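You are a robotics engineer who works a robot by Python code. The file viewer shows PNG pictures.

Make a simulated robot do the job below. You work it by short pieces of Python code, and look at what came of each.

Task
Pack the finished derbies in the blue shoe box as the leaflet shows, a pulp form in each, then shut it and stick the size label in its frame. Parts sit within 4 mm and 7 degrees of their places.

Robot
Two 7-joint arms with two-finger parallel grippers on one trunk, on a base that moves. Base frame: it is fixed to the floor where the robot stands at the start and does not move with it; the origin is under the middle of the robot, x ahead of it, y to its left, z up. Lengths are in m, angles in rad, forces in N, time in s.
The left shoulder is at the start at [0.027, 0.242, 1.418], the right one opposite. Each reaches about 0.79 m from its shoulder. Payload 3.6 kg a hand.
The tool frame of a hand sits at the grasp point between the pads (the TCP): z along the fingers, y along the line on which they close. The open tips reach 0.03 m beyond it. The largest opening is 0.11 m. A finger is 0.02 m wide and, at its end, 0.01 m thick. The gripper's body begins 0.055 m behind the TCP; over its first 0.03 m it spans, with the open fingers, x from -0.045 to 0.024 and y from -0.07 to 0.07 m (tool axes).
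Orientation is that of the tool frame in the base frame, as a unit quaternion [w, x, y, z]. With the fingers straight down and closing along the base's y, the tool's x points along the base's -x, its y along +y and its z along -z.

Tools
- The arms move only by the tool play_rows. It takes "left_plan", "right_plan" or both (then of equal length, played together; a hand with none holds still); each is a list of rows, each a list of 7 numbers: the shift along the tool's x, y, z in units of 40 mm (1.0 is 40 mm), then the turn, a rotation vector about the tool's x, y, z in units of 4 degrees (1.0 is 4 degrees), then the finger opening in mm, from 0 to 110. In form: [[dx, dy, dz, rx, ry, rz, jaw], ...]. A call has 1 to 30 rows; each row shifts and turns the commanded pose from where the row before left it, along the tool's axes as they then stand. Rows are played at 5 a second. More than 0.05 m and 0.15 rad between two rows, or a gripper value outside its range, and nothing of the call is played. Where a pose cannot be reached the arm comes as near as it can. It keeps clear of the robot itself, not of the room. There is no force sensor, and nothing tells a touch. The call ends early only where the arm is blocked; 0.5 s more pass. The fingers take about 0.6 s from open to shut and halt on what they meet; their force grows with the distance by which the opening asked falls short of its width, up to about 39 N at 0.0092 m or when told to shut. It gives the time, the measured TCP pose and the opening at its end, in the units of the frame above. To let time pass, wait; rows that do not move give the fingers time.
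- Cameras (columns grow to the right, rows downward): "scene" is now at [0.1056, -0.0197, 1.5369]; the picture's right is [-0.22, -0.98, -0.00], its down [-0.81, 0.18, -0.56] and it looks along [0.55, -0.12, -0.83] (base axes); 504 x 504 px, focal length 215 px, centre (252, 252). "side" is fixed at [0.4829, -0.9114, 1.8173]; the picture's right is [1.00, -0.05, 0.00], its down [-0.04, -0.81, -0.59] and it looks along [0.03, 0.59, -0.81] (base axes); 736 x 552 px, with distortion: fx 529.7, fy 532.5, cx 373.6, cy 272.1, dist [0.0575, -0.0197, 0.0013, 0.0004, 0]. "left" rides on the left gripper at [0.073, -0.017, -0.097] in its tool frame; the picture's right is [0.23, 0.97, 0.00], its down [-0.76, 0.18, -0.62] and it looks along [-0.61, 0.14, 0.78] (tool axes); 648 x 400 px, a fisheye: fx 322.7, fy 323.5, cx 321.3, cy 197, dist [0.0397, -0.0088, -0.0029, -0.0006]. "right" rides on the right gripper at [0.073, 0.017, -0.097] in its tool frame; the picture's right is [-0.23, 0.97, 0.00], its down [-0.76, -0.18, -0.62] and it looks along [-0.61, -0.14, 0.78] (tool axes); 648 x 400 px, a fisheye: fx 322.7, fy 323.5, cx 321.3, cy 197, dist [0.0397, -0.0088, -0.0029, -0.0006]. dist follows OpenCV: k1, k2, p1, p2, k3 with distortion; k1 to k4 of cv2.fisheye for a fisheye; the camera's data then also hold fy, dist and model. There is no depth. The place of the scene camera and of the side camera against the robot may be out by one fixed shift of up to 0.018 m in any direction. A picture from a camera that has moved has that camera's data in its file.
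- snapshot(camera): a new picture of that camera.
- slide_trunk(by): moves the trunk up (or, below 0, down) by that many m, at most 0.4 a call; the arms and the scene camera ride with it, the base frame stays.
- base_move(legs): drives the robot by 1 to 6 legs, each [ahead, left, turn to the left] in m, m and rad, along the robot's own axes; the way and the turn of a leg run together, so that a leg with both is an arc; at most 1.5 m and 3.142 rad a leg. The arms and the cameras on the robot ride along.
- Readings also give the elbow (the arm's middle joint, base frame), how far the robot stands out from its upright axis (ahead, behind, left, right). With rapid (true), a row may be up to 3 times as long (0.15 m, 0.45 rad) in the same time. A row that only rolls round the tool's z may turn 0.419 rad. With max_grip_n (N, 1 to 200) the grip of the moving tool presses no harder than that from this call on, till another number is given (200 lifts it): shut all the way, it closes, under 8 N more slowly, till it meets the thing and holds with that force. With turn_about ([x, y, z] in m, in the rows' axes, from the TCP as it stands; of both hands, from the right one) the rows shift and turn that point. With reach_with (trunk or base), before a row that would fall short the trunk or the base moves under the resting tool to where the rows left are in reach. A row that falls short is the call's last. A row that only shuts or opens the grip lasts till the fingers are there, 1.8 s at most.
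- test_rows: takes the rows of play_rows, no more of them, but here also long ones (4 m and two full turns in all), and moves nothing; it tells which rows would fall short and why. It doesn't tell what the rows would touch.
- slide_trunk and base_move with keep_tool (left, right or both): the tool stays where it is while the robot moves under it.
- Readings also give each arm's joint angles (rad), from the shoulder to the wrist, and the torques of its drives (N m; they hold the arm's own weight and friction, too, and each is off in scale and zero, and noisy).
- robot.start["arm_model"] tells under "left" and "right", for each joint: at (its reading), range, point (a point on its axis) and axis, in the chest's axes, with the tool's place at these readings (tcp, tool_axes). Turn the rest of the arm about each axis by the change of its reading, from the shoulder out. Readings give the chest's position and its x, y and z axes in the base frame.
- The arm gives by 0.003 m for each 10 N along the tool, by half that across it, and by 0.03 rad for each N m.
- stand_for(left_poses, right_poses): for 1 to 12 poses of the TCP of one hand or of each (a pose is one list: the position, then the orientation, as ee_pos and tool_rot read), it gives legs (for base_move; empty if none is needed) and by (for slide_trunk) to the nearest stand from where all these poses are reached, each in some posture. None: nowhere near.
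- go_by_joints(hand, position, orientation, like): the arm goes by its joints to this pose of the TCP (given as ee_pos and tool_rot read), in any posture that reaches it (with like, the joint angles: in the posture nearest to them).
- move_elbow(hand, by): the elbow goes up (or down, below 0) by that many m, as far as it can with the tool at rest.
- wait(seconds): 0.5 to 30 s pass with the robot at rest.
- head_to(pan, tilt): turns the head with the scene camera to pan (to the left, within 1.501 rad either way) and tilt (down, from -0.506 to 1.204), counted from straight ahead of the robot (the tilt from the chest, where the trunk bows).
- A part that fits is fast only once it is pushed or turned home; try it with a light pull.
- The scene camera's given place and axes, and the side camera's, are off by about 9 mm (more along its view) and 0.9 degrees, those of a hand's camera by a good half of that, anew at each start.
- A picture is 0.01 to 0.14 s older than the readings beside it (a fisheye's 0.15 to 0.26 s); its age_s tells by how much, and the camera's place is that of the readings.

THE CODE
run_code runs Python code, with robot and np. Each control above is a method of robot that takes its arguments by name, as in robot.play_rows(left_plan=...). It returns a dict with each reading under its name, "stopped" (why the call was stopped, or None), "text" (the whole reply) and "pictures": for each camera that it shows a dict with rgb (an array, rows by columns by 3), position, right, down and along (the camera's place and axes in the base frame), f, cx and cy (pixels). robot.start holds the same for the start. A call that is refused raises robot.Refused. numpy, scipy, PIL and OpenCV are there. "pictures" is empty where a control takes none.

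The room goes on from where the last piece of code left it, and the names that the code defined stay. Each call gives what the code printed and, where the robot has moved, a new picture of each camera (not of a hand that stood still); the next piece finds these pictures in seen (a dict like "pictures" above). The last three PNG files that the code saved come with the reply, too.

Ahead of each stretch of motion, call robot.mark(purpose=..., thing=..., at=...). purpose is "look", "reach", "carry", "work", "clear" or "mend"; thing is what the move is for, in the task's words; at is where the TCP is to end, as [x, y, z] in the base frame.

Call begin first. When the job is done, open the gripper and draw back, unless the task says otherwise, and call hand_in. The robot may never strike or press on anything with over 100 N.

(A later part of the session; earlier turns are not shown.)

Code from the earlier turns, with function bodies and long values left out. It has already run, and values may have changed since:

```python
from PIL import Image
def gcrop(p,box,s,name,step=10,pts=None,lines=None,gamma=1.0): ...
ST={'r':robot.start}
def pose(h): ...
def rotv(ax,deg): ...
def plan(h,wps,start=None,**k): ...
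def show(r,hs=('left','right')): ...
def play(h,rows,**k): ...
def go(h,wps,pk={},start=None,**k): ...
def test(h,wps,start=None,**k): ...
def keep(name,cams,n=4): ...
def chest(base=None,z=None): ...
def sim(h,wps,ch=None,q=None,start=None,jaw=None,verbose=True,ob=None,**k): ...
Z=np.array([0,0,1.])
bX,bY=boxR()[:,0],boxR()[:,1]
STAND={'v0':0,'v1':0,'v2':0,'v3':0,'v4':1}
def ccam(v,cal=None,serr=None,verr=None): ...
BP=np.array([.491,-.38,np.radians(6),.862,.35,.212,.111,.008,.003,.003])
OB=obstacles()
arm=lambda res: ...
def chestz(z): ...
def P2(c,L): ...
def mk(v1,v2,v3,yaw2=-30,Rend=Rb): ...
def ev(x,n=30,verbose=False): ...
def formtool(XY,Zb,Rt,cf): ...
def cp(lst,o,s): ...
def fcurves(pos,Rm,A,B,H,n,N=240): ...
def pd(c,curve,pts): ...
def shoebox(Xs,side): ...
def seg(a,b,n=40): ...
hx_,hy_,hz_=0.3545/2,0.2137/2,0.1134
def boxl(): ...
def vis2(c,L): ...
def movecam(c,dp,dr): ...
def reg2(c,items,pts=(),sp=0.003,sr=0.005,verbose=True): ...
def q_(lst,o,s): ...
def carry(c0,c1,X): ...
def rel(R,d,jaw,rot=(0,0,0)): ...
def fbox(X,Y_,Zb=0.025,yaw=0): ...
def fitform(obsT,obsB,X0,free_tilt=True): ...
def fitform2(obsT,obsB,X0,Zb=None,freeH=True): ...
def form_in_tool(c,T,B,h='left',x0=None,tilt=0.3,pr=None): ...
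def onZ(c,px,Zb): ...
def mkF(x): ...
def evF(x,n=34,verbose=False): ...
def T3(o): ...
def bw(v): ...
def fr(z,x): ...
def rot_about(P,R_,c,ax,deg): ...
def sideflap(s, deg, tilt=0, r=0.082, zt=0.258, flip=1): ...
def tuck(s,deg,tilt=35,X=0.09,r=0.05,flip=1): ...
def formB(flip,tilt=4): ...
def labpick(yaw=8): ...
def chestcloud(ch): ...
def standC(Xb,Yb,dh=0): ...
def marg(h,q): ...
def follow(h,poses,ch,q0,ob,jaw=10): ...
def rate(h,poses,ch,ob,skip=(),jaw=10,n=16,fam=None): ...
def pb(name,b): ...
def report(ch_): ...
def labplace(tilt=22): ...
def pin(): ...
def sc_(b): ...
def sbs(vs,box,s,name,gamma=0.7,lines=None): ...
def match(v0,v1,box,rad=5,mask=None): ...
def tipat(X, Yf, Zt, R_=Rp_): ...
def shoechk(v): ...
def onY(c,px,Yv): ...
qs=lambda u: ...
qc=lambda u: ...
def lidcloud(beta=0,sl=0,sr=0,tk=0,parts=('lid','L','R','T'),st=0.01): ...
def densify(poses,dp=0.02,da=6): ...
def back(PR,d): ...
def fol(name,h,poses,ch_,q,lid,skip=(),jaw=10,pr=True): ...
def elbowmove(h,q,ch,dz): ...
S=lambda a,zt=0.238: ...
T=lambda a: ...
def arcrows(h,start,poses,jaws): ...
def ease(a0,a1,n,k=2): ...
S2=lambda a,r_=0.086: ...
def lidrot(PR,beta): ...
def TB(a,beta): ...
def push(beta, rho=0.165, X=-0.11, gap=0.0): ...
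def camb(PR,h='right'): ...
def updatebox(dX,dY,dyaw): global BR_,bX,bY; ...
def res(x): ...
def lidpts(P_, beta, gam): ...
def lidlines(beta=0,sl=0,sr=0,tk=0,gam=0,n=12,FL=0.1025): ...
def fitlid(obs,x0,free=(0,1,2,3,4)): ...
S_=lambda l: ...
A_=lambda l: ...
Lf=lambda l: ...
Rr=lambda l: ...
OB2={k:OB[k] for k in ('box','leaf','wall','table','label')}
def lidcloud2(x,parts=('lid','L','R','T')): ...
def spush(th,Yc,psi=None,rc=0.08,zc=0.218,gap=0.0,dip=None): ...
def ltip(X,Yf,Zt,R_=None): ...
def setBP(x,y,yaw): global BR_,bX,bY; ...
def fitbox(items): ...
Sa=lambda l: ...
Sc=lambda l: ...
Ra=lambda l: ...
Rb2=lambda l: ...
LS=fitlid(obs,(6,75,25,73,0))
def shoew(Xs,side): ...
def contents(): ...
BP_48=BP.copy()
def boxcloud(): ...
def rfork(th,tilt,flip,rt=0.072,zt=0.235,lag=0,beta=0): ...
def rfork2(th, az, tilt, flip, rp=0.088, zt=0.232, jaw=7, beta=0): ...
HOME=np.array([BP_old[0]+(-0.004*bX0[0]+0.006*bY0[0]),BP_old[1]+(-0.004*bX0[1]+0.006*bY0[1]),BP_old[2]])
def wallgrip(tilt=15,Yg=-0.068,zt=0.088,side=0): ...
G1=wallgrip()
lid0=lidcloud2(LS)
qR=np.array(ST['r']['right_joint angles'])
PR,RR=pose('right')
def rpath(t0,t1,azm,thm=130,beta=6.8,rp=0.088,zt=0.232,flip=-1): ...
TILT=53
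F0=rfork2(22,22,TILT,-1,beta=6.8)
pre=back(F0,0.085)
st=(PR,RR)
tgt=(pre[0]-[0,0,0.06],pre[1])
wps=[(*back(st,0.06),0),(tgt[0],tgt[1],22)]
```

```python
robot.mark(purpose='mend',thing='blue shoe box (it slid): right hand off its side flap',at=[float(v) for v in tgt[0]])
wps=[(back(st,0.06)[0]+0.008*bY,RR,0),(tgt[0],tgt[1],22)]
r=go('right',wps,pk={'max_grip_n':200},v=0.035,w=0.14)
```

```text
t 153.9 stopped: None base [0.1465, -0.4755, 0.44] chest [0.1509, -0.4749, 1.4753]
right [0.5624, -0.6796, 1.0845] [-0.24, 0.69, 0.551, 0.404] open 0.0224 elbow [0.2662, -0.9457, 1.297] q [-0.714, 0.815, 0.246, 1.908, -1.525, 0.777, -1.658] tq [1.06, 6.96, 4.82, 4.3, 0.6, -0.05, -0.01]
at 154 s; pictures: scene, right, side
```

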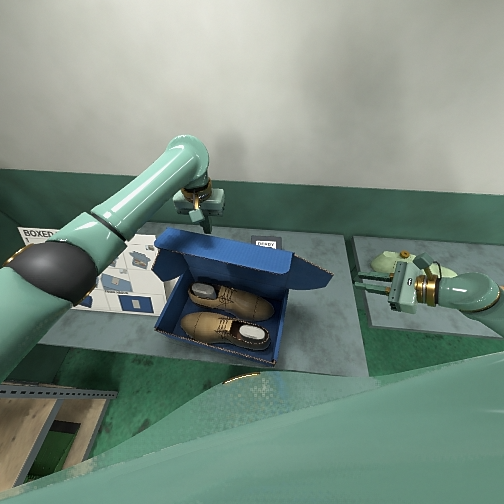

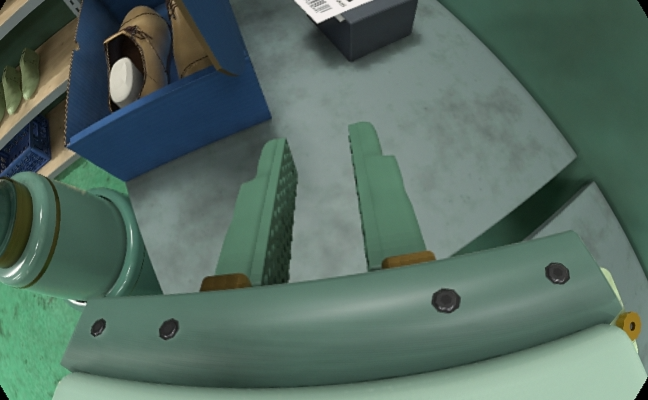

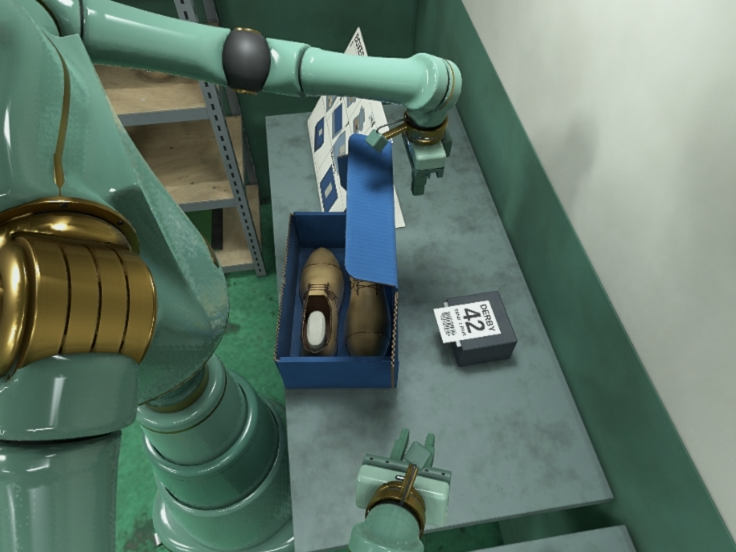

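```python
STAND['v50']=3; keep('v50',['scene','side','right','left'])
cs,cd,cr=ccam('v50_scene'),ccam('v50_side'),ccam('v50_right')
LS=np.array([2,83.5,2,74.5,0.])
def ov(c,box,s,name,LS_=None,gamma=0.7,extra=()):
    L=list(lidlines(*(LS if LS_ is None else LS_)).values())+boxl()+list(extra)
    a=gcrop(c,box,s,None,gamma=gamma); b=gcrop(c,box,s,None,gamma=gamma,lines=vis2(c,L))
    im=Image.new('RGB',(a.width*2,a.height)) if a.width<=a.height*1.2 else Image.new('RGB',(a.width,a.height*2))
    im.paste(a,(0,0)); im.paste(b,(a.width,0) if a.width<=a.height*1.2 else (0,a.height)); im.save(name)
ov(cd,(260,120,420,400),4,'a.png'); ov(cs,(140,215,350,375),4.5,'b.png'); ov(cr,(40,0,320,190),3.5,'c.png')
```

```text
at 154 s; pictures: a.png, b.png, c.png
```

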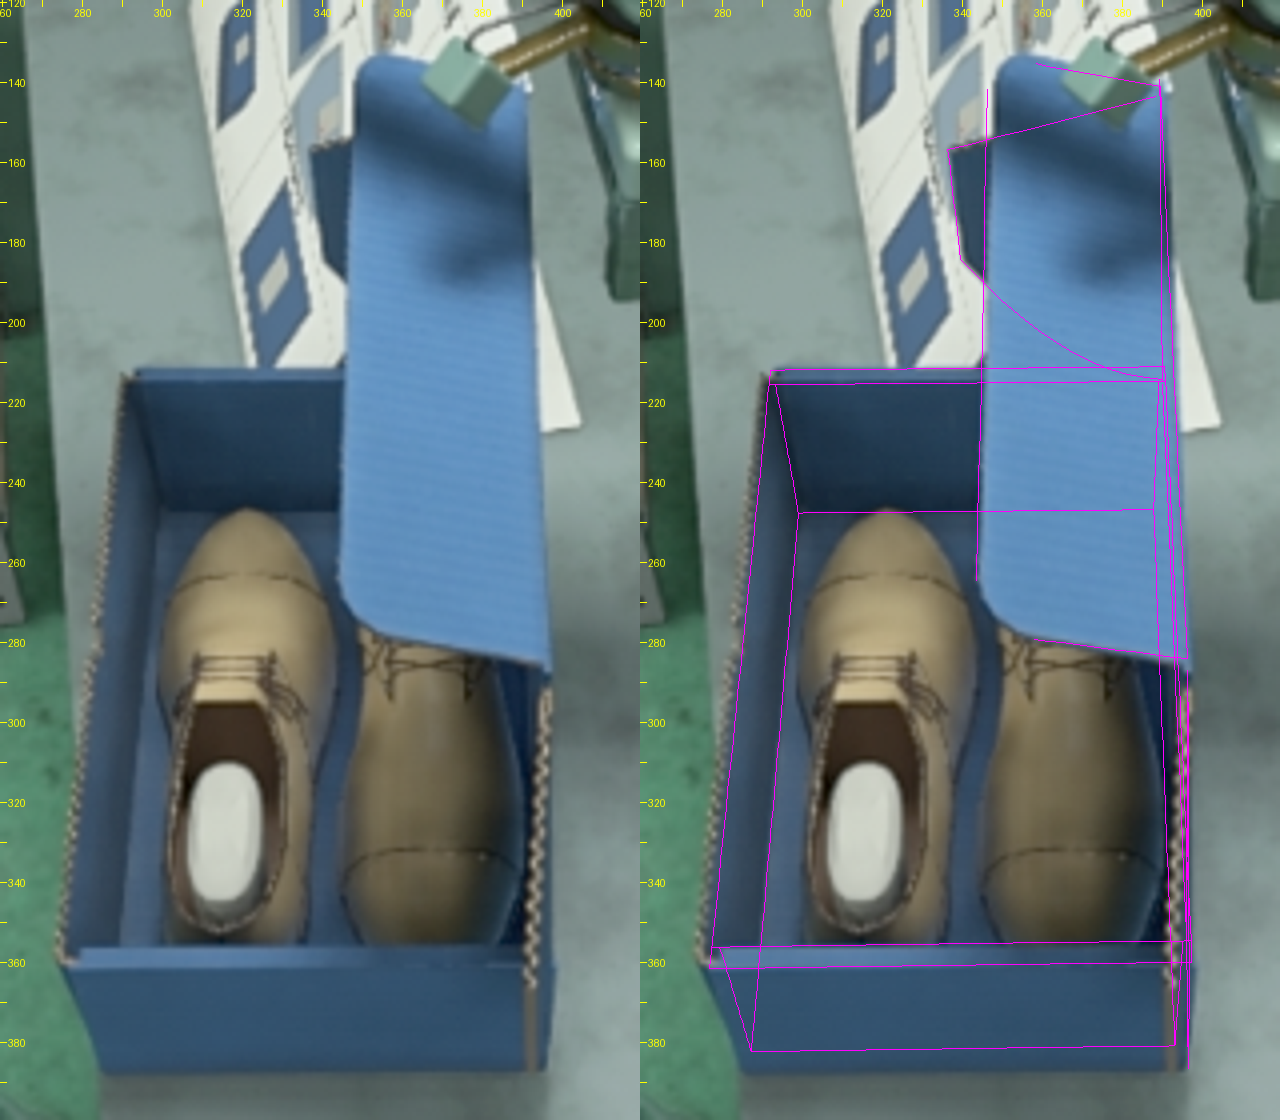

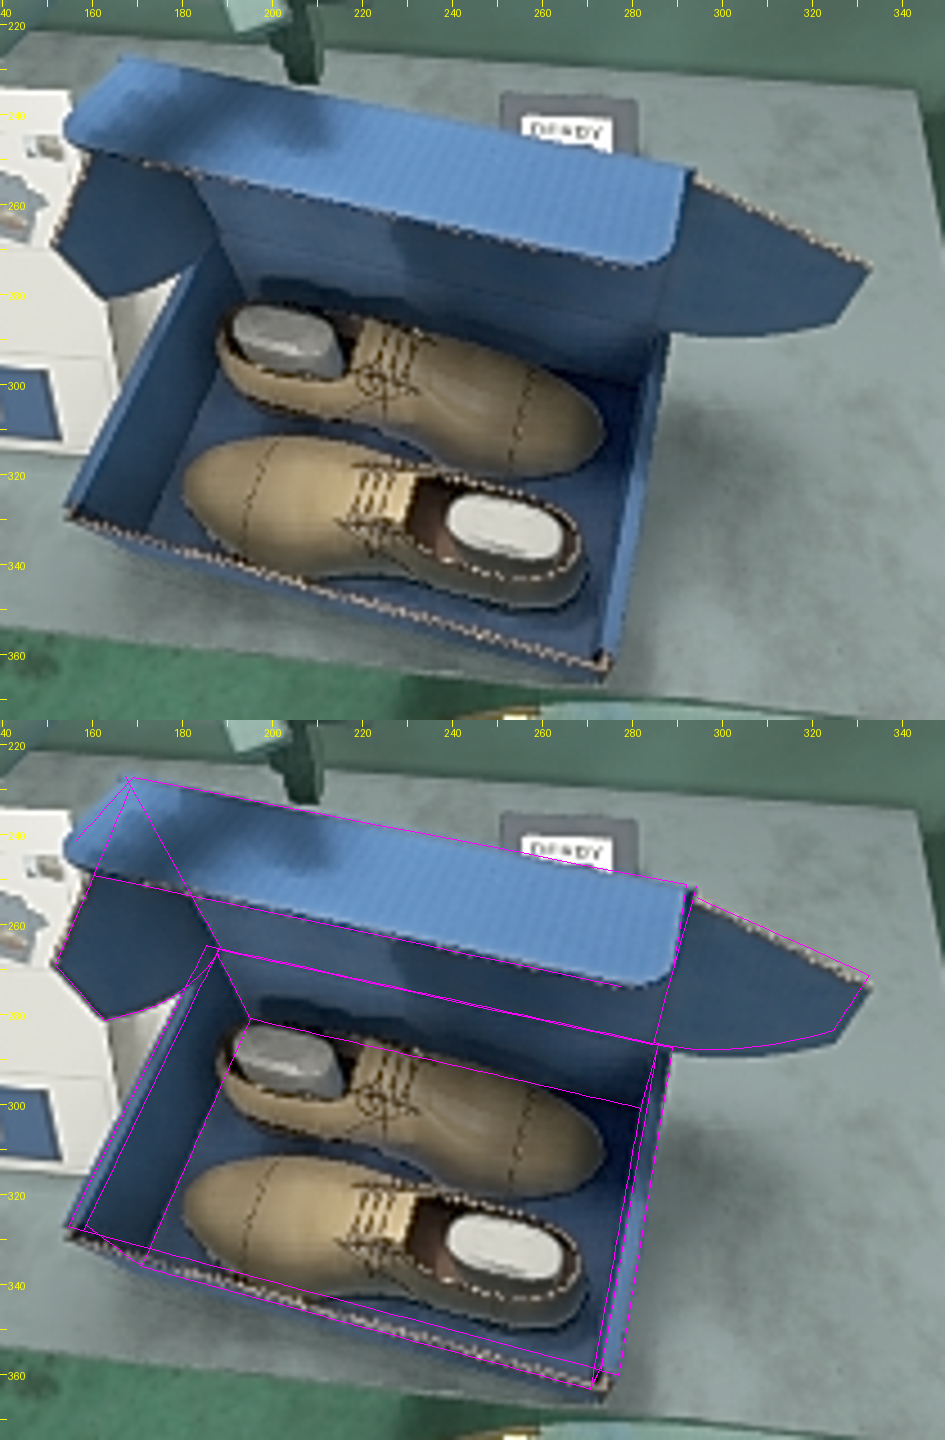

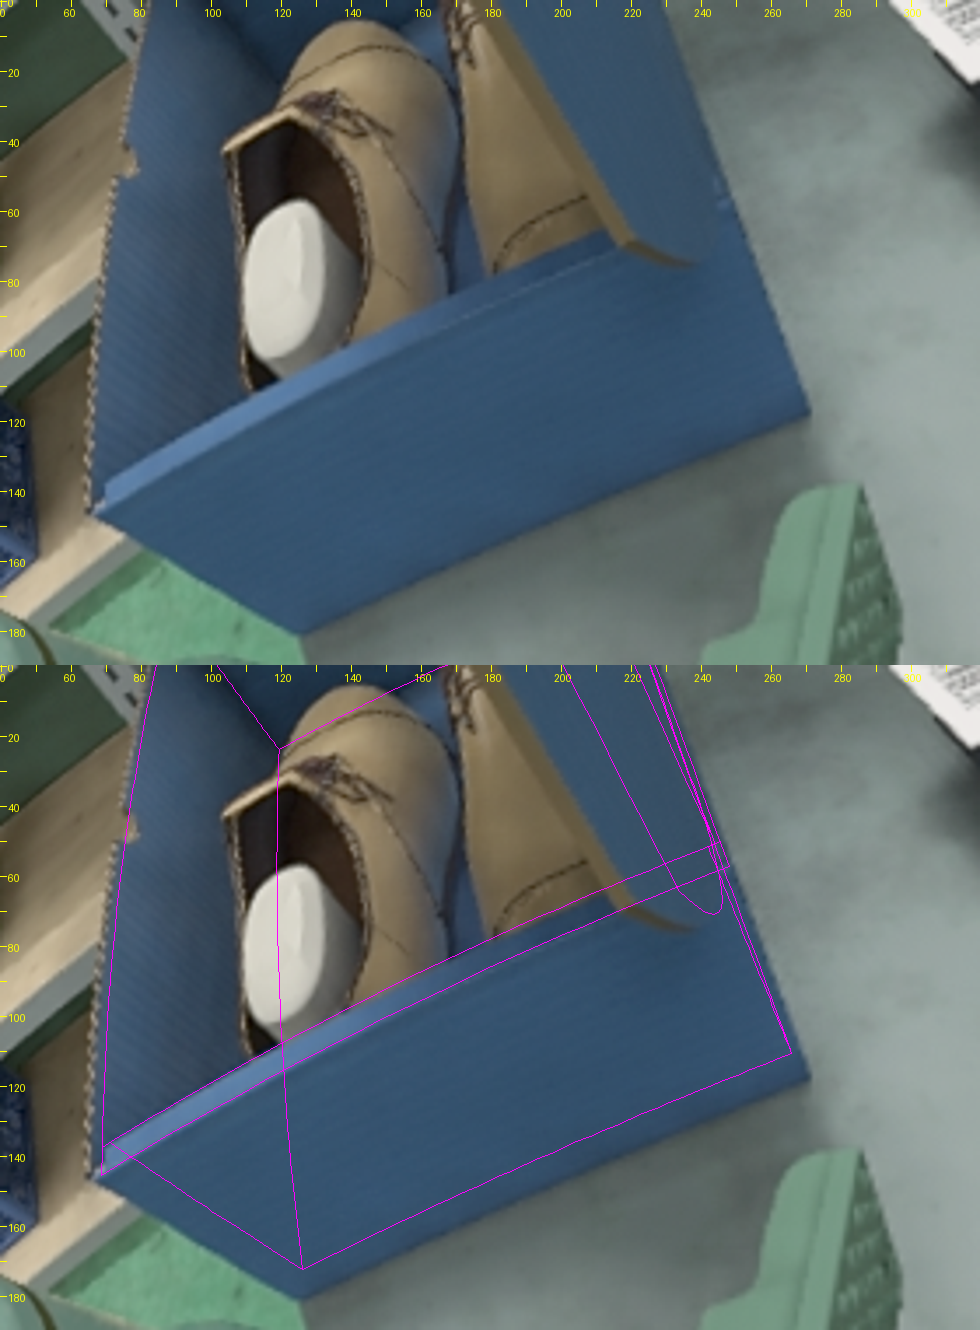

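```python
LS=fitlid([(cd,'Tcr',[(391,150),(393,200),(396,280)],1),(cd,('Rtip',0),(392,366),0.5),(cd,'Rtip',[(392,380)],1),(cs,('Rtip',0),(333,274.3),0.7),(cs,('Rtip',-1),(325.3,286),0.7),(cr,'Rtip',[(214,64),(180,0)],0.5),(cd,'Ttop',[(348,150),(346.3,200),(344.3,260)],1),(cs,('Ltip',0),(151.5,268.5),0.7),(cs,('Ltip',-1),(163,281),0.7),(cd,('Ltip',0),(337,157),.7)],[1.3,83.5,7,74.5,0],free=(0,1,2,3))
PL,RL=pose('left')
robot.mark(purpose='mend',thing='blue shoe box (it slid): lift the left hand over the lid',at=[float(PL[0]),float(PL[1]),float(PL[2]+0.06)])
r=robot.slide_trunk(by=0.06); show(r)
PL,RL=pose('left'); lid0=lidcloud2(LS); G0=wallgrip()
top=1.262
wps=[(np.r_[PL[:2]-0.02*bY[:2],top],RL,0),(np.r_[G0[0][:2]+0.02*bY[:2],top-0.012],G0[1],20),(*back(G0,0.06),36)]
sim('left',wps,ob={**OB2,'lid':lid0,'chest':chestcloud(chest())},blend=0.07)
test('left',wps,blend=0.07)
```

```text
beta,sl,sr,tk,gam [ 1.8 83.5  7.1 71.5  0. ] res [-0.6 -0.2  0.8 -0.6 -0.5 -1.1 -0.5 -0.  -0.7  0.2  1.1  0.1 -0.8 -0.1
  0.7  0.3  0.1 -0.3  0.  -0.1 -0.1]
t 155.2 stopped: None base [0.1465, -0.4755, 0.44] chest [0.1513, -0.4765, 1.5323]
left [0.6067, -0.2367, 1.2183] [-0.003, -0.063, 0.998, -0.001] open 0.0001 elbow [0.3324, -0.1596, 1.3884] q [1.047, -0.026, -0.967, 0.979, 1.522, -2.117, 1.192] tq [18.75, -1.92, 4.73, 3.95, 0.12, -0.07, 0.02]
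right [0.5638, -0.681, 1.1451] [-0.241, 0.69, 0.551, 0.403] open 0.0224 elbow [0.2821, -0.9571, 1.3757] q [-0.742, 0.901, 0.201, 1.909, -1.412, 0.677, -1.66] tq [0.45, 7.96, 5.15, 4.62, 0.39, -0.2, 0.07]
13 rows err 0.0001 lim 0.39 dq 0.24 q [ 0.11  0.6  -0.68  1.75  0.89 -1.42  0.6 ] elbow [ 0.045 -0.082  1.268] [('upper-chest', 0.021, 0), ('fing-lid', 0.029, 4), ('fing-box', 0.033, 12), ('body-lid', 0.054, 10), ('flange-lid', 0.081, 12)]
13 rows: every row is in reach
at 155 s; pictures: scene, right, left, side
```

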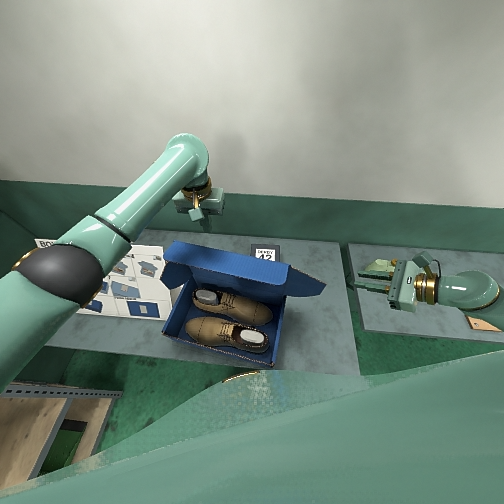

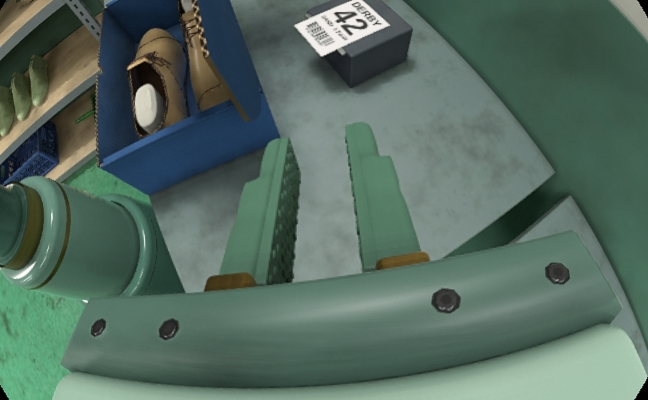

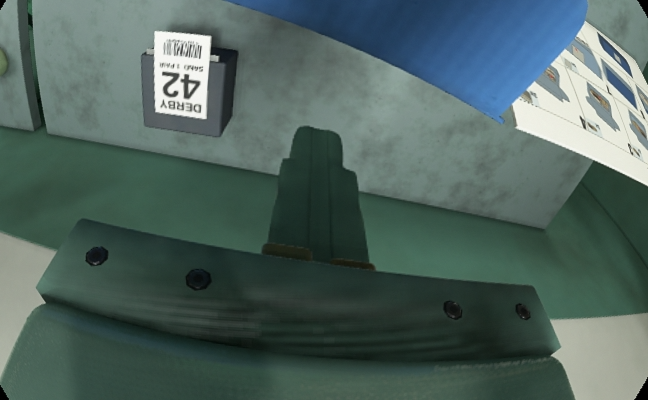

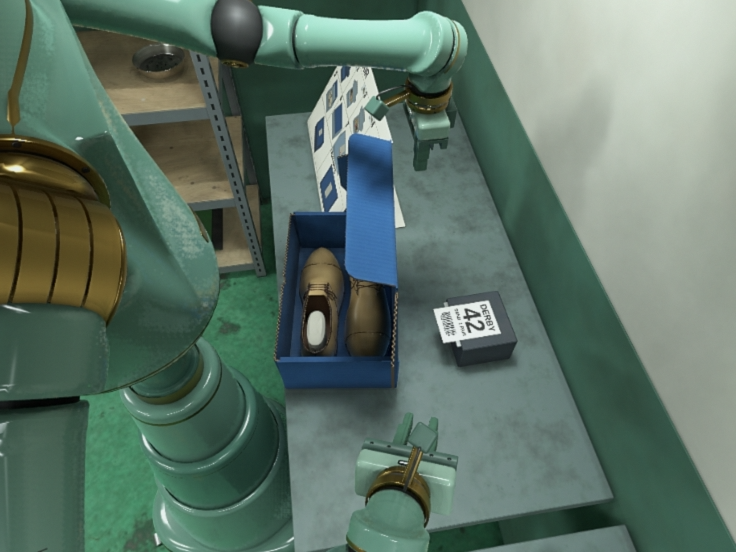

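```python
robot.mark(purpose='mend',thing='blue shoe box (it slid): reach its left wall',at=[float(v) for v in G0[0]])
r=go('left',wps,blend=0.06,v=0.036)
STAND['v51']=3; keep('v51',['left','side','scene'])
cl=ccam('v51_left')
Pn,Rn=pose('left')
tipl=[np.array([G0[0]+G0[1]@np.array([x,y,0.03]) for x in (-0.01,0.01)]) for y in (-0.018,0.018)]
gcrop(cl,(0,0,648,400),2,'a.png',step=20,gamma=0.7,lines=vis2(cl,boxl()+tipl+list(lidlines(*LS).values())))
```

```text
t 158.6 stopped: None base [0.1465, -0.4755, 0.44] chest [0.151, -0.476, 1.5325]
left [0.3734, -0.1306, 1.0269] [0.131, 0.019, 0.991, -0.006] open 0.0353 elbow [0.0468, -0.0695, 1.2782] q [0.155, 0.632, -0.745, 1.742, 0.902, -1.381, 0.632] tq [8.11, 4.16, 4.66, 4.41, -0.11, 0.23, -0.07]
at 159 s; pictures: scene, left, side, a.png
```

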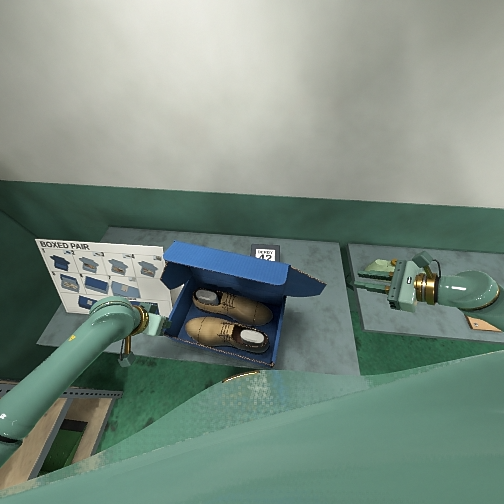

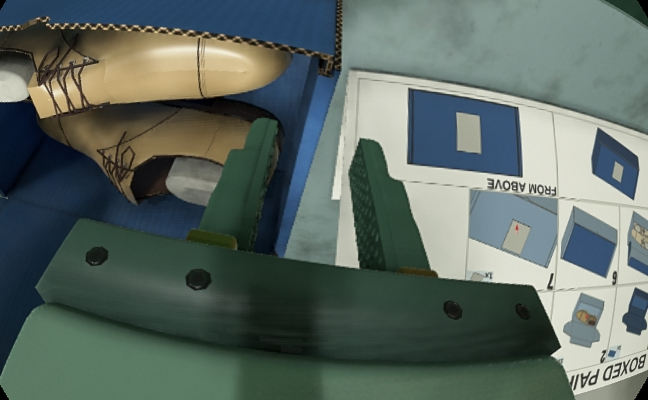

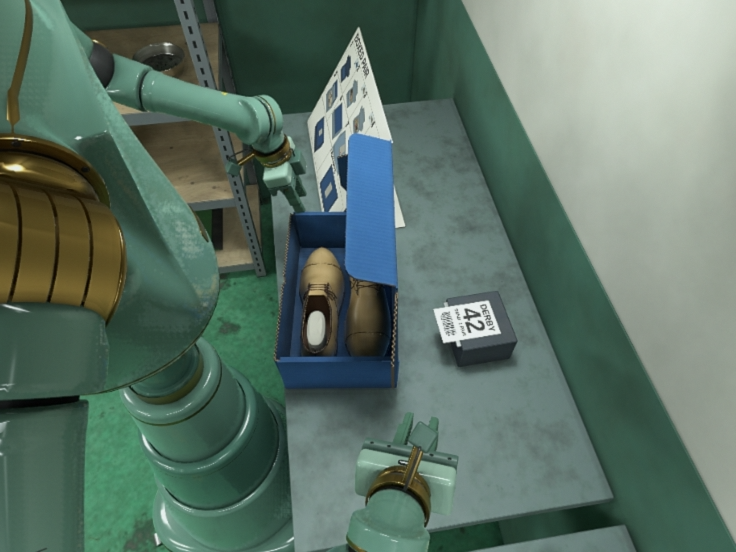

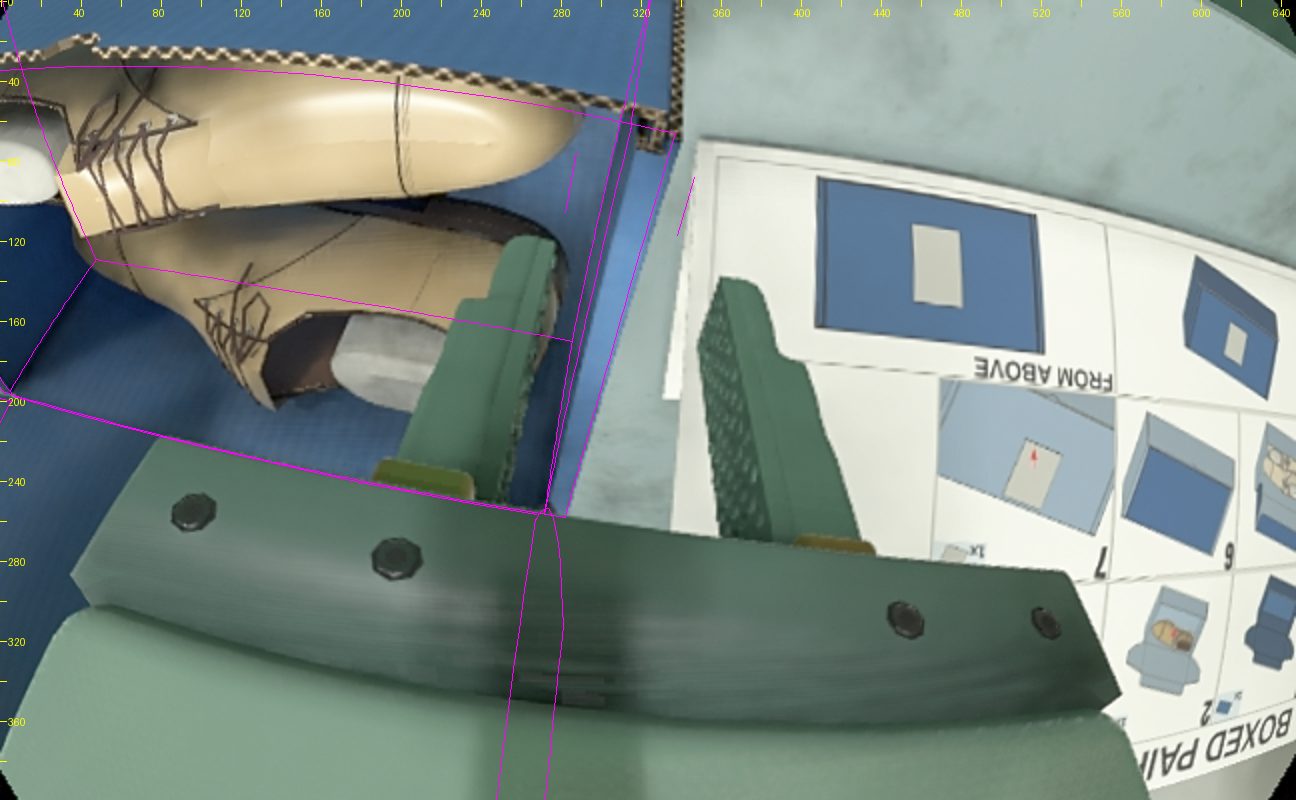

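```python
G0c=(G0[0]-0.001*bX,G0[1])
robot.mark(purpose='mend',thing='blue shoe box (it slid): grip its left wall',at=[float(v) for v in G0c[0]])
rows=plan('left',[(*G0c,26)],v=0.025)+[[0,0,0,0,0,0,0]]
r=play('left',rows,max_grip_n=25)
```

```text
t 161.8 stopped: None base [0.1465, -0.4755, 0.44] chest [0.151, -0.4758, 1.5325]
left [0.3901, -0.1301, 0.9665] [0.132, 0.017, 0.991, -0.001] open 0.0108 elbow [0.0745, -0.094, 1.2615] q [0.197, 0.513, -0.789, 1.457, 0.794, -1.176, 0.496] tq [11.07, 3.49, 4.77, 4.84, -0.16, 0.19, 0.09]
at 162 s; pictures: scene, left, side
```

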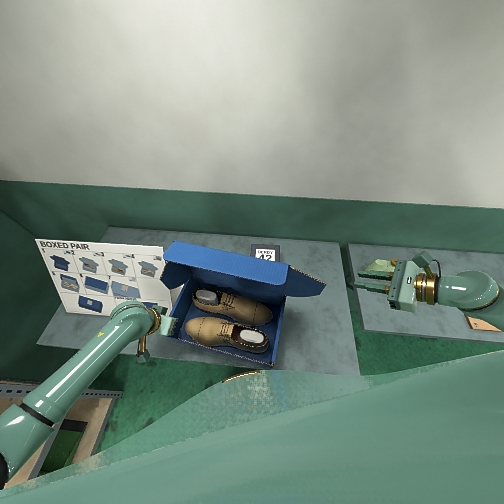

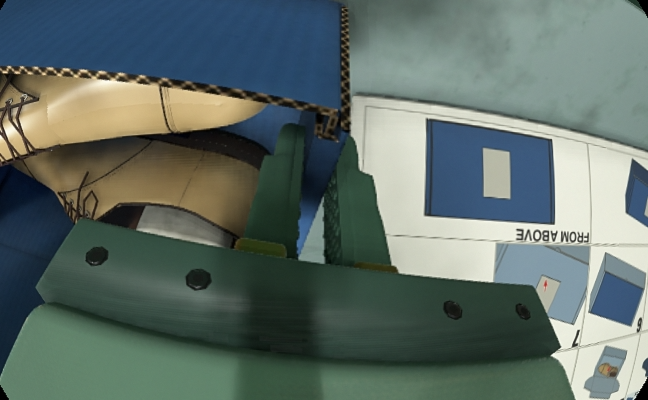

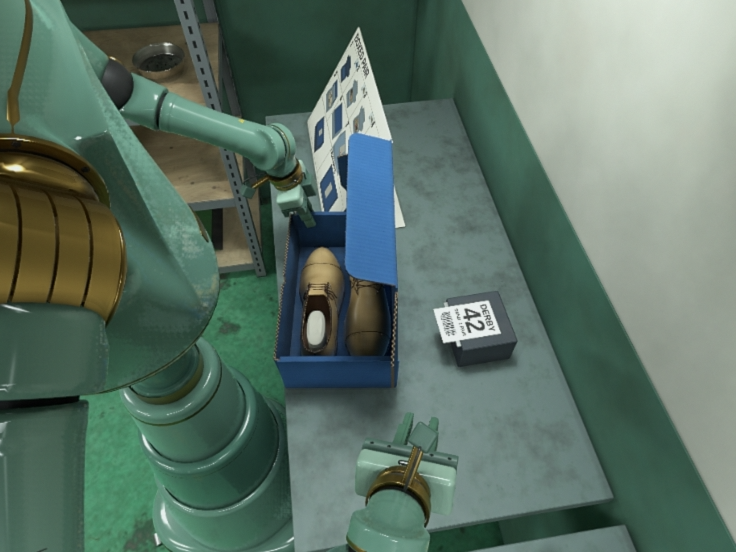

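```python
Pn,Rn=pose('left')
d=G1[0]-G0[0]; Rt=G1[1]@G0[1].T@Rn
ts=ease(0,1,10,k=3); ps=[(Pn+d*t,rotv(Z,np.degrees(HOME[2]-BP_48[2])*t)@Rn) for t in ts]
robot.mark(purpose='mend',thing='blue shoe box: slide it back to its place',at=[float(v) for v in ps[-1][0]])
r=play('left',arcrows('left',(Pn,Rn),ps,[0]*10))
STAND['v52']=3; keep('v52',['left','side','scene','right'])
setBP(*HOME)
cs,cd,cr,cl=[ccam('v52_'+k) for k in ('scene','side','right','left')]
ov(cd,(280,140,450,440),3.7,'a.png',extra=contents()); ov(cs,(160,210,370,370),4.5,'b.png',extra=contents()); ov(cr,(100,0,400,260),3,'c.png')
```

```text
t 164.3 stopped: None base [0.1465, -0.4755, 0.44] chest [0.1495, -0.476, 1.5329]
left [0.4113, -0.2061, 0.9673] [0.129, -0.055, 0.99, 0.011] open 0.0108 elbow [0.0941, -0.1502, 1.2388] q [0.169, 0.312, -0.791, 1.452, 0.602, -1.323, 0.785] tq [11.07, -2.09, 3.54, 6.99, 0.11, 0.87, 0.1]
at 164 s; pictures: scene, left, side, a.png, b.png, c.png
```

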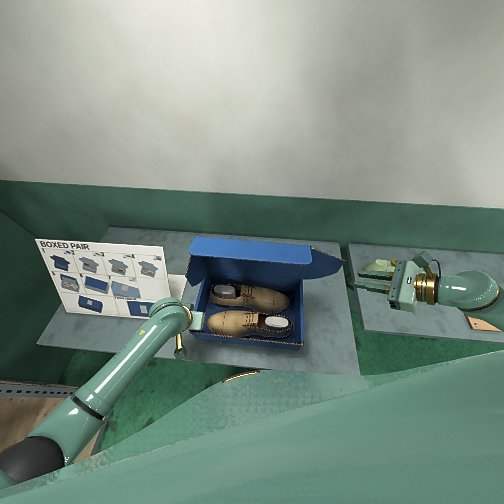

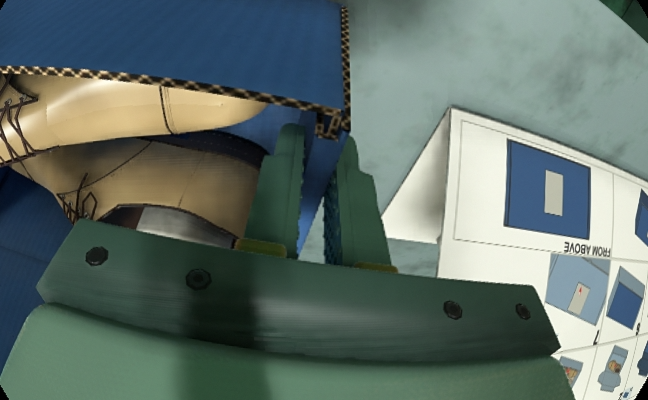

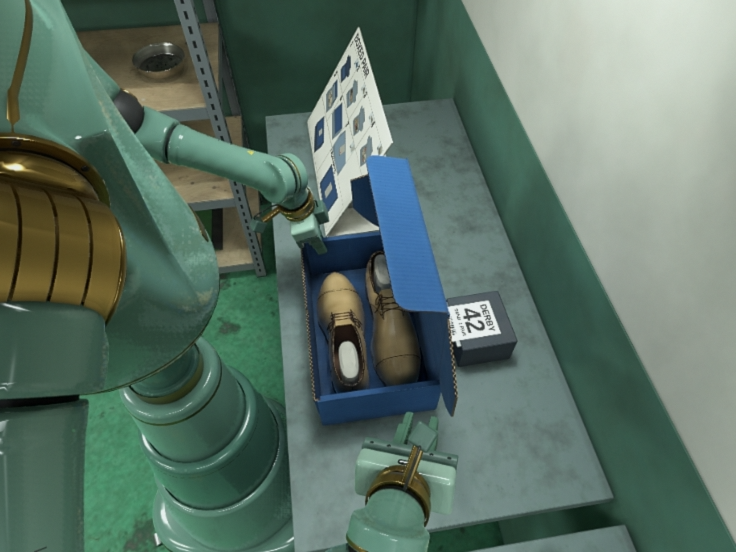

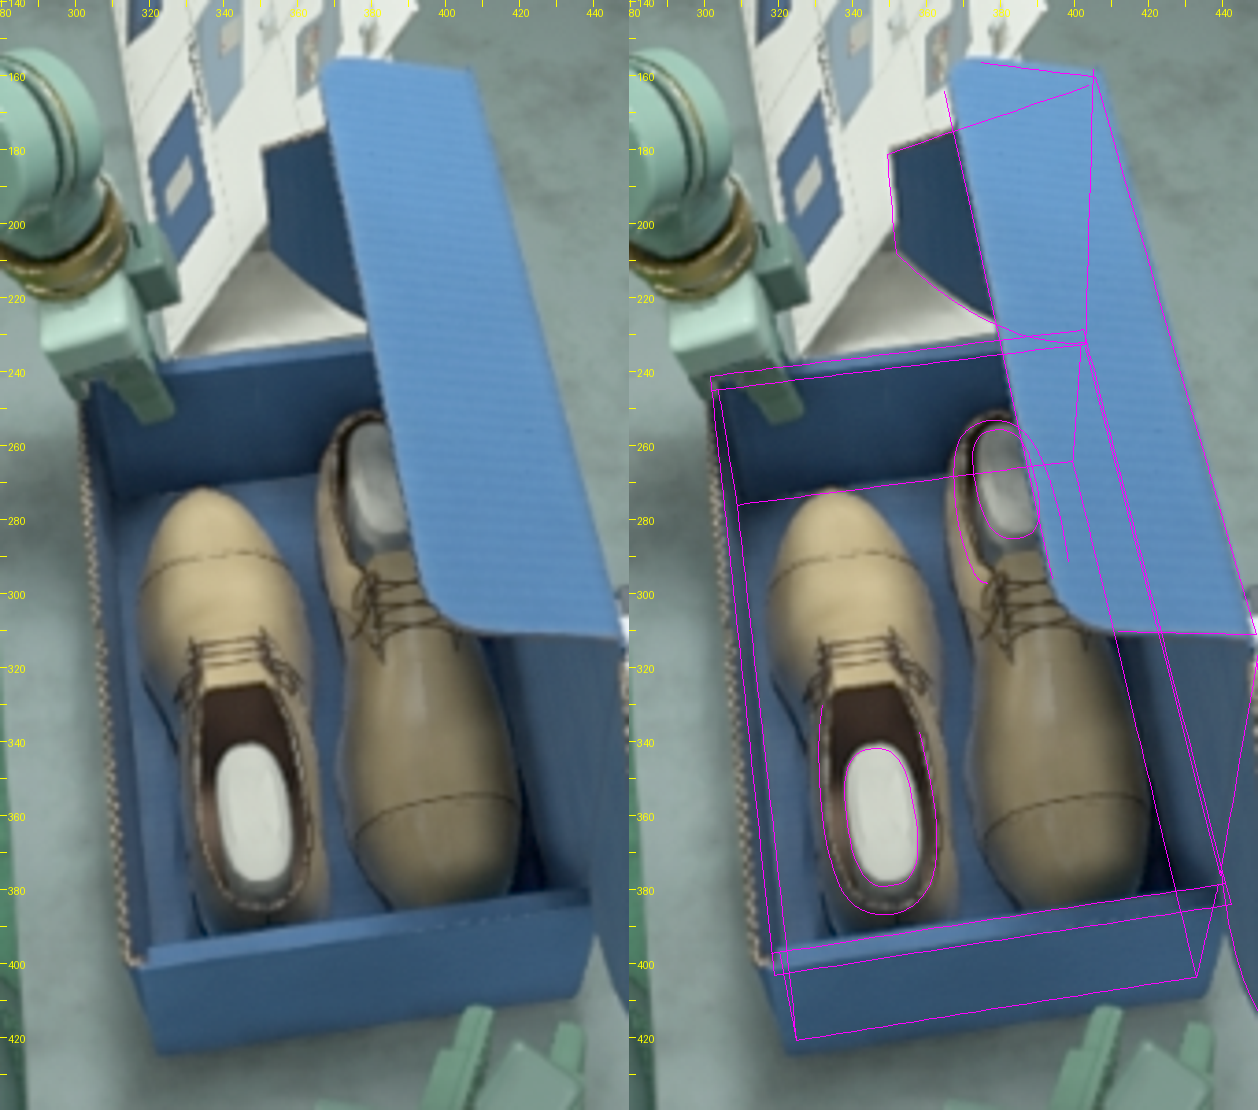

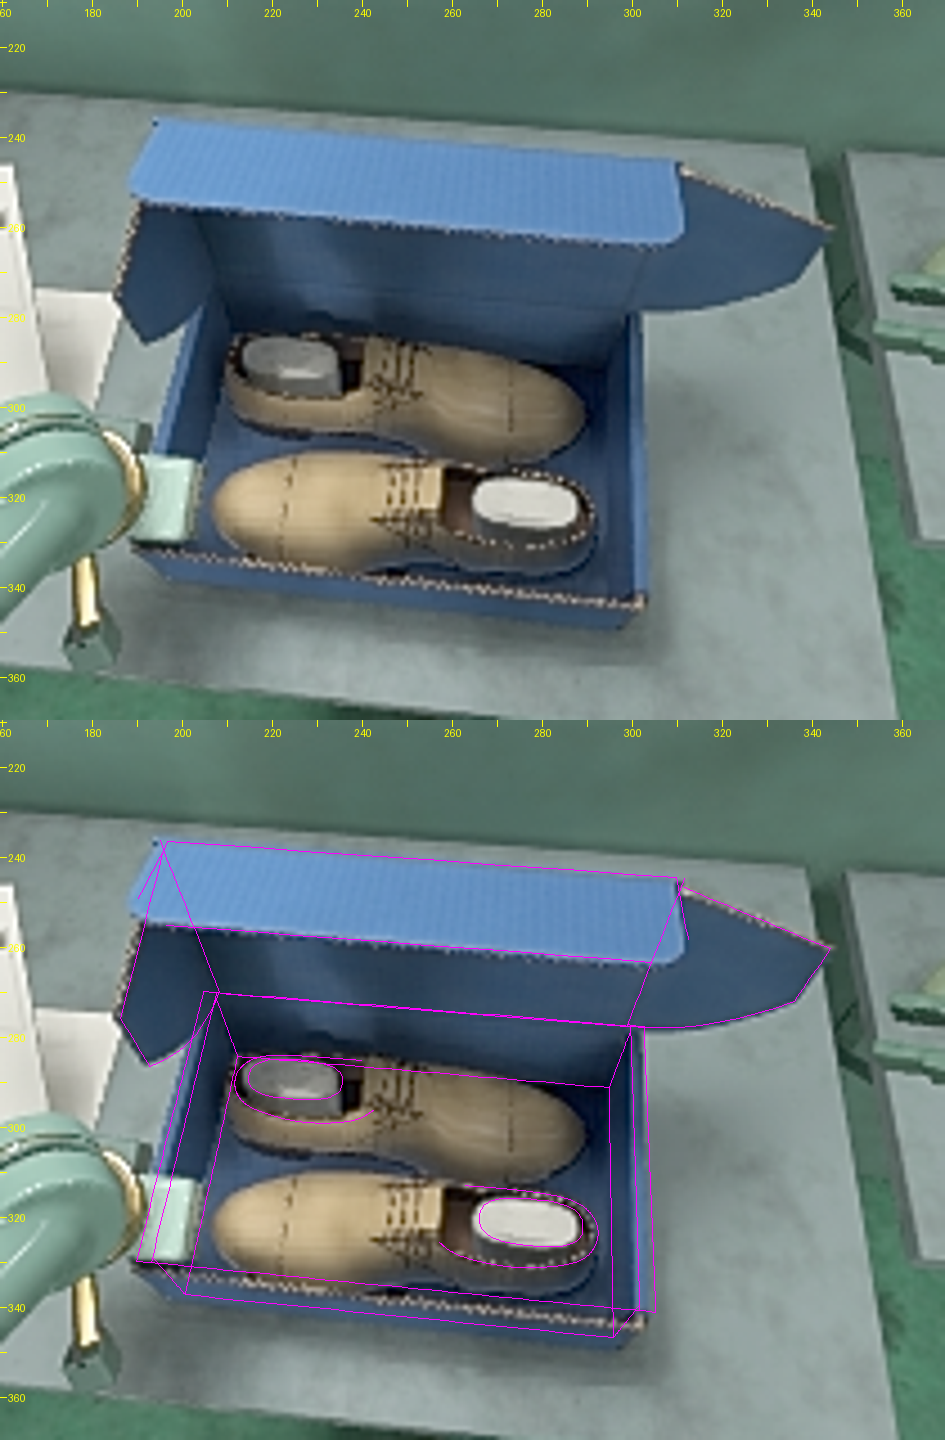

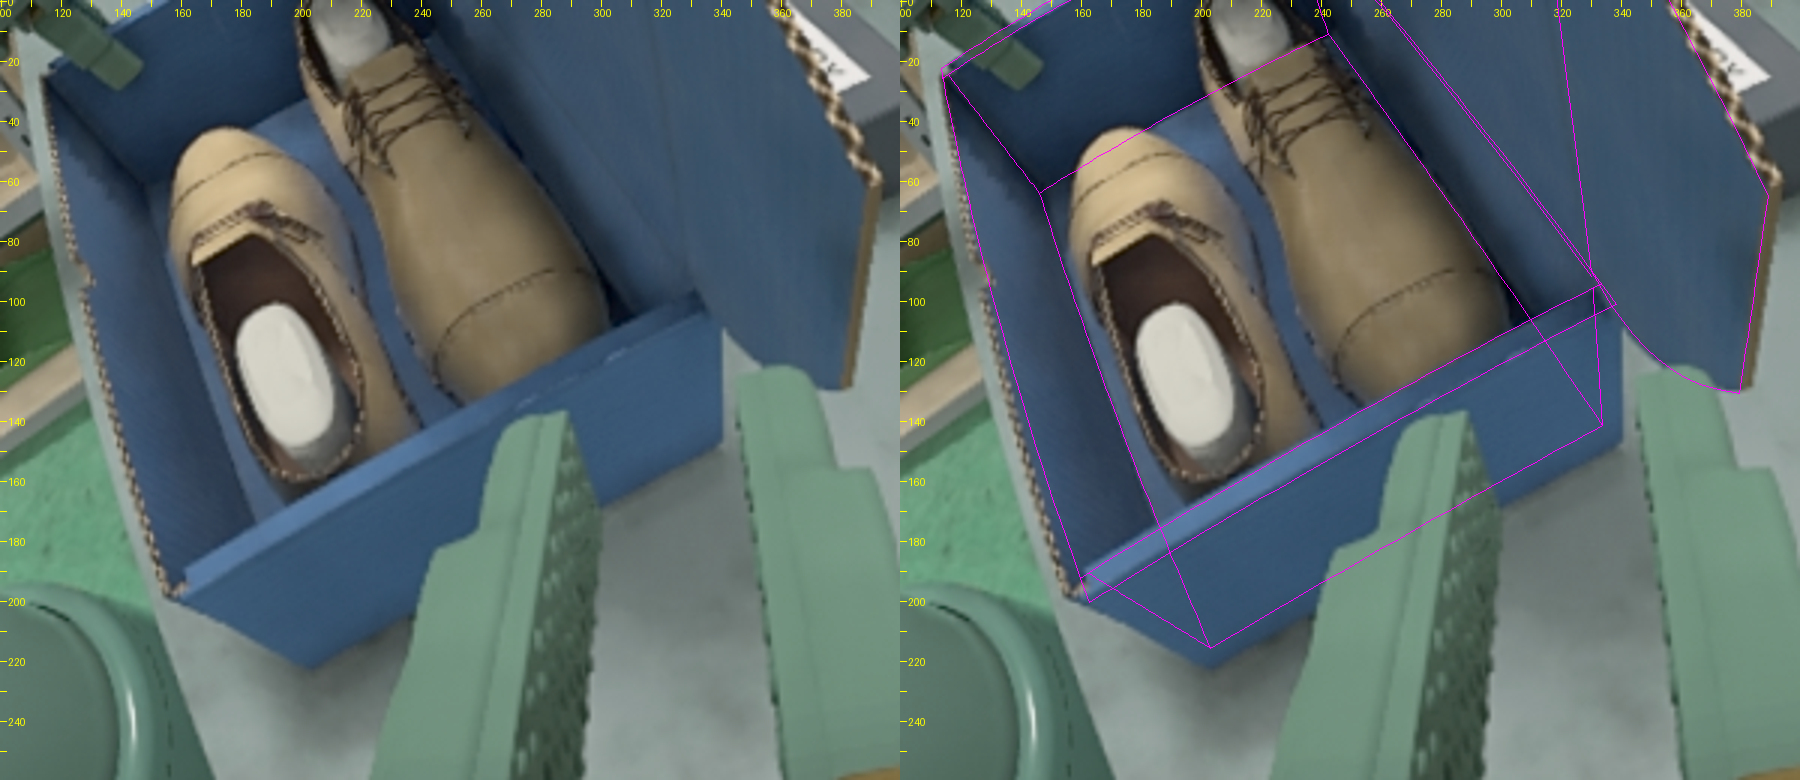

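```python
A=(hx_-0.0105)
fitbox([(cd,((-hx_,-hy_,hz_),(-hx_,hy_,hz_)),[(330,236.2),(370,231)],1),(cd,((A,-hy_,hz_),(A,hy_,hz_)),[(320,395.8),(420,381.5)],1),
 (cd,(hx_,-hy_,0),(322,424.5),0.7),(cd,(hx_,hy_,0),(435.5,408.5),0.7),(cr,(hx_,-hy_,0),(203,222.5),0.7),(cr,(hx_,hy_,0),(340,147),0.7),(cr,((A,-hy_,hz_),(A,hy_,hz_)),[(161,188.8),(253,135)],1),(cs,((hx_,-hy_,hz_),(hx_,hy_,hz_)),[(302.5,290),(303.5,335)],0.7)])
OB2['box']=boxcloud()
LS=fitlid([(cd,'Tcr',[(407,160),(421.5,215),(444,300)],1),(cs,('Rtip',0),(344.3,260),0.7),(cs,('Rtip',-1),(336.5,271.5),0.7),(cr,('Rtip',0),(391,60),0.5),(cr,('Rtip',-1),(381.5,128.5),0.5),(cd,'Ttop',[(368,175),(378.5,228),(391,285)],1),(cs,('Ltip',0),(185.5,275.5),0.7),(cs,('Ltip',-1),(192,286),0.7),(cd,('Ltip',0),(350,180),.7),(cd,('Ltip',-1),(352,207),.7)],LS,free=(0,1,2,3))
BP_52=BP.copy()
PR,RR=pose('right'); qR=np.array(ST['r']['right_joint angles']); ch=chest()
def rpath2(t0,t1,azm,thm=130,th0=7,beta=1.8,rp=0.086,zt=0.232,step=6.15):
    ps=[]
    for th in np.arange(th0,thm+.1,step):
        az=min(th,azm); t=t0+(t1-t0)*min(1,(th-th0)/(azm-th0))
        ps.append((th,rfork2(th,az,t,-1,rp=rp,zt=zt,jaw=7 if th<=azm else 7+min(50,(th-az)*1.0),beta=beta)))
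    return ps
for t0,t1 in ((50,50),(53,53),(56,53)):
    for azm in (70,76,82):
        ps=rpath2(t0,t1,azm); pre=back(ps[0][1],0.06)
        for eb in (0,0.03,0.05,0.07):
            q0=elbowmove('right',qR,ch,eb) if eb else qR
            q,E0,M0,D0,w=fol('pre','right',[(PR,RR),pre,ps[0][1]],ch,q0,None,pr=False)
            q1,E,M,D,w=fol('fork','right',[p for _,p in ps],ch,q,lidcloud2(LS,('T',)),pr=False,jaw=20)
            if E<0.003 and E0<0.003: print(t0,t1,azm,eb,'pre m%.2f d%.2f'%(M0,D0),q.round(1),'| m%.2f d%.2f'%(M,D),q1.round(1),w)
```

```text
box [ 0.5077 -0.3693] 5.82 from start: dX,dY [-0.0059  0.0071] dyaw -0.66 res [-0.5 -1.1  0.6  0.6  0.7  0.7 -0.1  0.3  0.2 -0.2 -0.7 -0.1  0.3 -0.1
 -0.2 -0.4]
beta,sl,sr,tk,gam [ 2.1 82.8  4.3 70.5  0. ] res [-0.6 -0.2  0.5 -0.3 -0.2 -0.5 -0.1  0.3  1.5  0.2  0.  -0.   0.4 -0.3
  0.  -0.2  0.  -0.2  0.2  0.   0.6 -0. ]
50 50 70 0.07 pre m0.36 d0.34 [ 0.2  1.1 -0.8  1.6 -1.1  0.7 -1.8] | m0.41 d0.30 [ 0.4  0.7 -1.5  2.   0.  -1.5 -1.1] [(0.027, 'cam-lid'), (0.042, 'body-lid')]
50 50 76 0.07 pre m0.36 d0.34 [ 0.2  1.1 -0.8  1.6 -1.1  0.7 -1.8] | m0.41 d0.30 [ 0.4  0.7 -1.4  2.   0.1 -1.6 -1. ] [(0.028, 'cam-lid'), (0.045, 'body-lid')]
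50 50 82 0.07 pre m0.36 d0.34 [ 0.2  1.1 -0.8  1.6 -1.1  0.7 -1.8] | m0.41 d0.30 [ 0.4  0.6 -1.3  1.9  0.1 -1.7 -1. ] [(0.027, 'cam-lid'), (0.045, 'wrist-chest')]
53 53 70 0.05 pre m0.36 d0.24 [ 0.   1.  -0.6  1.5 -1.2  0.8 -1.8] | m0.43 d0.34 [ 0.2  0.7 -1.2  2.  -0.2 -1.4 -1.3] [(0.03, 'cam-lid'), (0.047, 'body-lid')]
53 53 70 0.07 pre m0.36 d0.31 [ 0.1  1.1 -0.8  1.5 -1.1  0.7 -1.9] | m0.43 d0.12 [ 0.   0.6 -1.   2.  -0.2 -1.3 -1.5] [(0.03, 'cam-lid'), (0.048, 'body-lid')]
53 53 76 0.05 pre m0.36 d0.24 [ 0.   1.  -0.6  1.5 -1.2  0.8 -1.8] | m0.43 d0.34 [ 0.2  0.6 -1.2  2.  -0.1 -1.5 -1.2] [(0.031, 'cam-lid'), (0.047, 'wrist-chest')]
53 53 76 0.07 pre m0.36 d0.31 [ 0.1  1.1 -0.8  1.5 -1.1  0.7 -1.9] | m0.43 d0.12 [ 0.   0.5 -1.   2.  -0.2 -1.4 -1.4] [(0.031, 'cam-lid'), (0.047, 'wrist-chest')]
53 53 82 0.05 pre m0.36 d0.24 [ 0.   1.  -0.6  1.5 -1.2  0.8 -1.8] | m0.43 d0.34 [ 0.2  0.5 -1.1  1.9 -0.1 -1.6 -1.2] [(0.031, 'cam-lid'), (0.044, 'wrist-chest')]
53 53 82 0.07 pre m0.36 d0.31 [ 0.1  1.1 -0.8  1.5 -1.1  0.7 -1.9] | m0.43 d0.12 [ 0.   0.5 -0.9  1.9 -0.2 -1.5 -1.4] [(0.031, 'cam-lid'), (0.044, 'wrist-chest')]
56 53 70 0.05 pre m0.36 d0.23 [ 0.   1.  -0.5  1.5 -1.2  0.9 -1.9] | m0.43 d0.23 [ 0.1  0.6 -1.1  2.  -0.2 -1.3 -1.4] [(0.03, 'cam-lid'), (0.048, 'body-lid')]
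56 53 70 0.07 pre m0.36 d0.28 [ 0.1  1.1 -0.7  1.5 -1.   0.8 -2. ] | m0.43 d0.11 [-0.1  0.5 -0.9  2.  -0.3 -1.2 -1.6] [(0.03, 'cam-lid'), (0.048, 'body-lid')]
56 53 76 0.05 pre m0.36 d0.23 [ 0.   1.  -0.5  1.5 -1.2  0.9 -1.9] | m0.43 d0.22 [ 0.1  0.5 -1.   2.  -0.2 -1.4 -1.4] [(0.031, 'cam-lid'), (0.047, 'wrist-chest')]
56 53 76 0.07 pre m0.36 d0.28 [ 0.1  1.1 -0.7  1.5 -1.   0.8 -2. ] | m0.43 d0.11 [-0.1  0.4 -0.8  2.  -0.3 -1.3 -1.6] [(0.031, 'cam-lid'), (0.047, 'wrist-chest')]
56 53 82 0.05 pre m0.36 d0.23 [ 0.   1.  -0.5  1.5 -1.2  0.9 -1.9] | m0.44 d0.21 [ 0.   0.5 -1.   1.9 -0.2 -1.5 -1.3] [(0.031, 'cam-lid'), (0.044, 'wrist-chest')]
56 53 82 0.07 pre m0.36 d0.28 [ 0.1  1.1 -0.7  1.5 -1.   0.8 -2. ] | m0.44 d0.10 [-0.1  0.4 -0.8  1.9 -0.3 -1.4 -1.5] [(0.031, 'cam-lid'), (0.044, 'wrist-chest')]
at 164 s; pictures: none, as the robot has not moved
```

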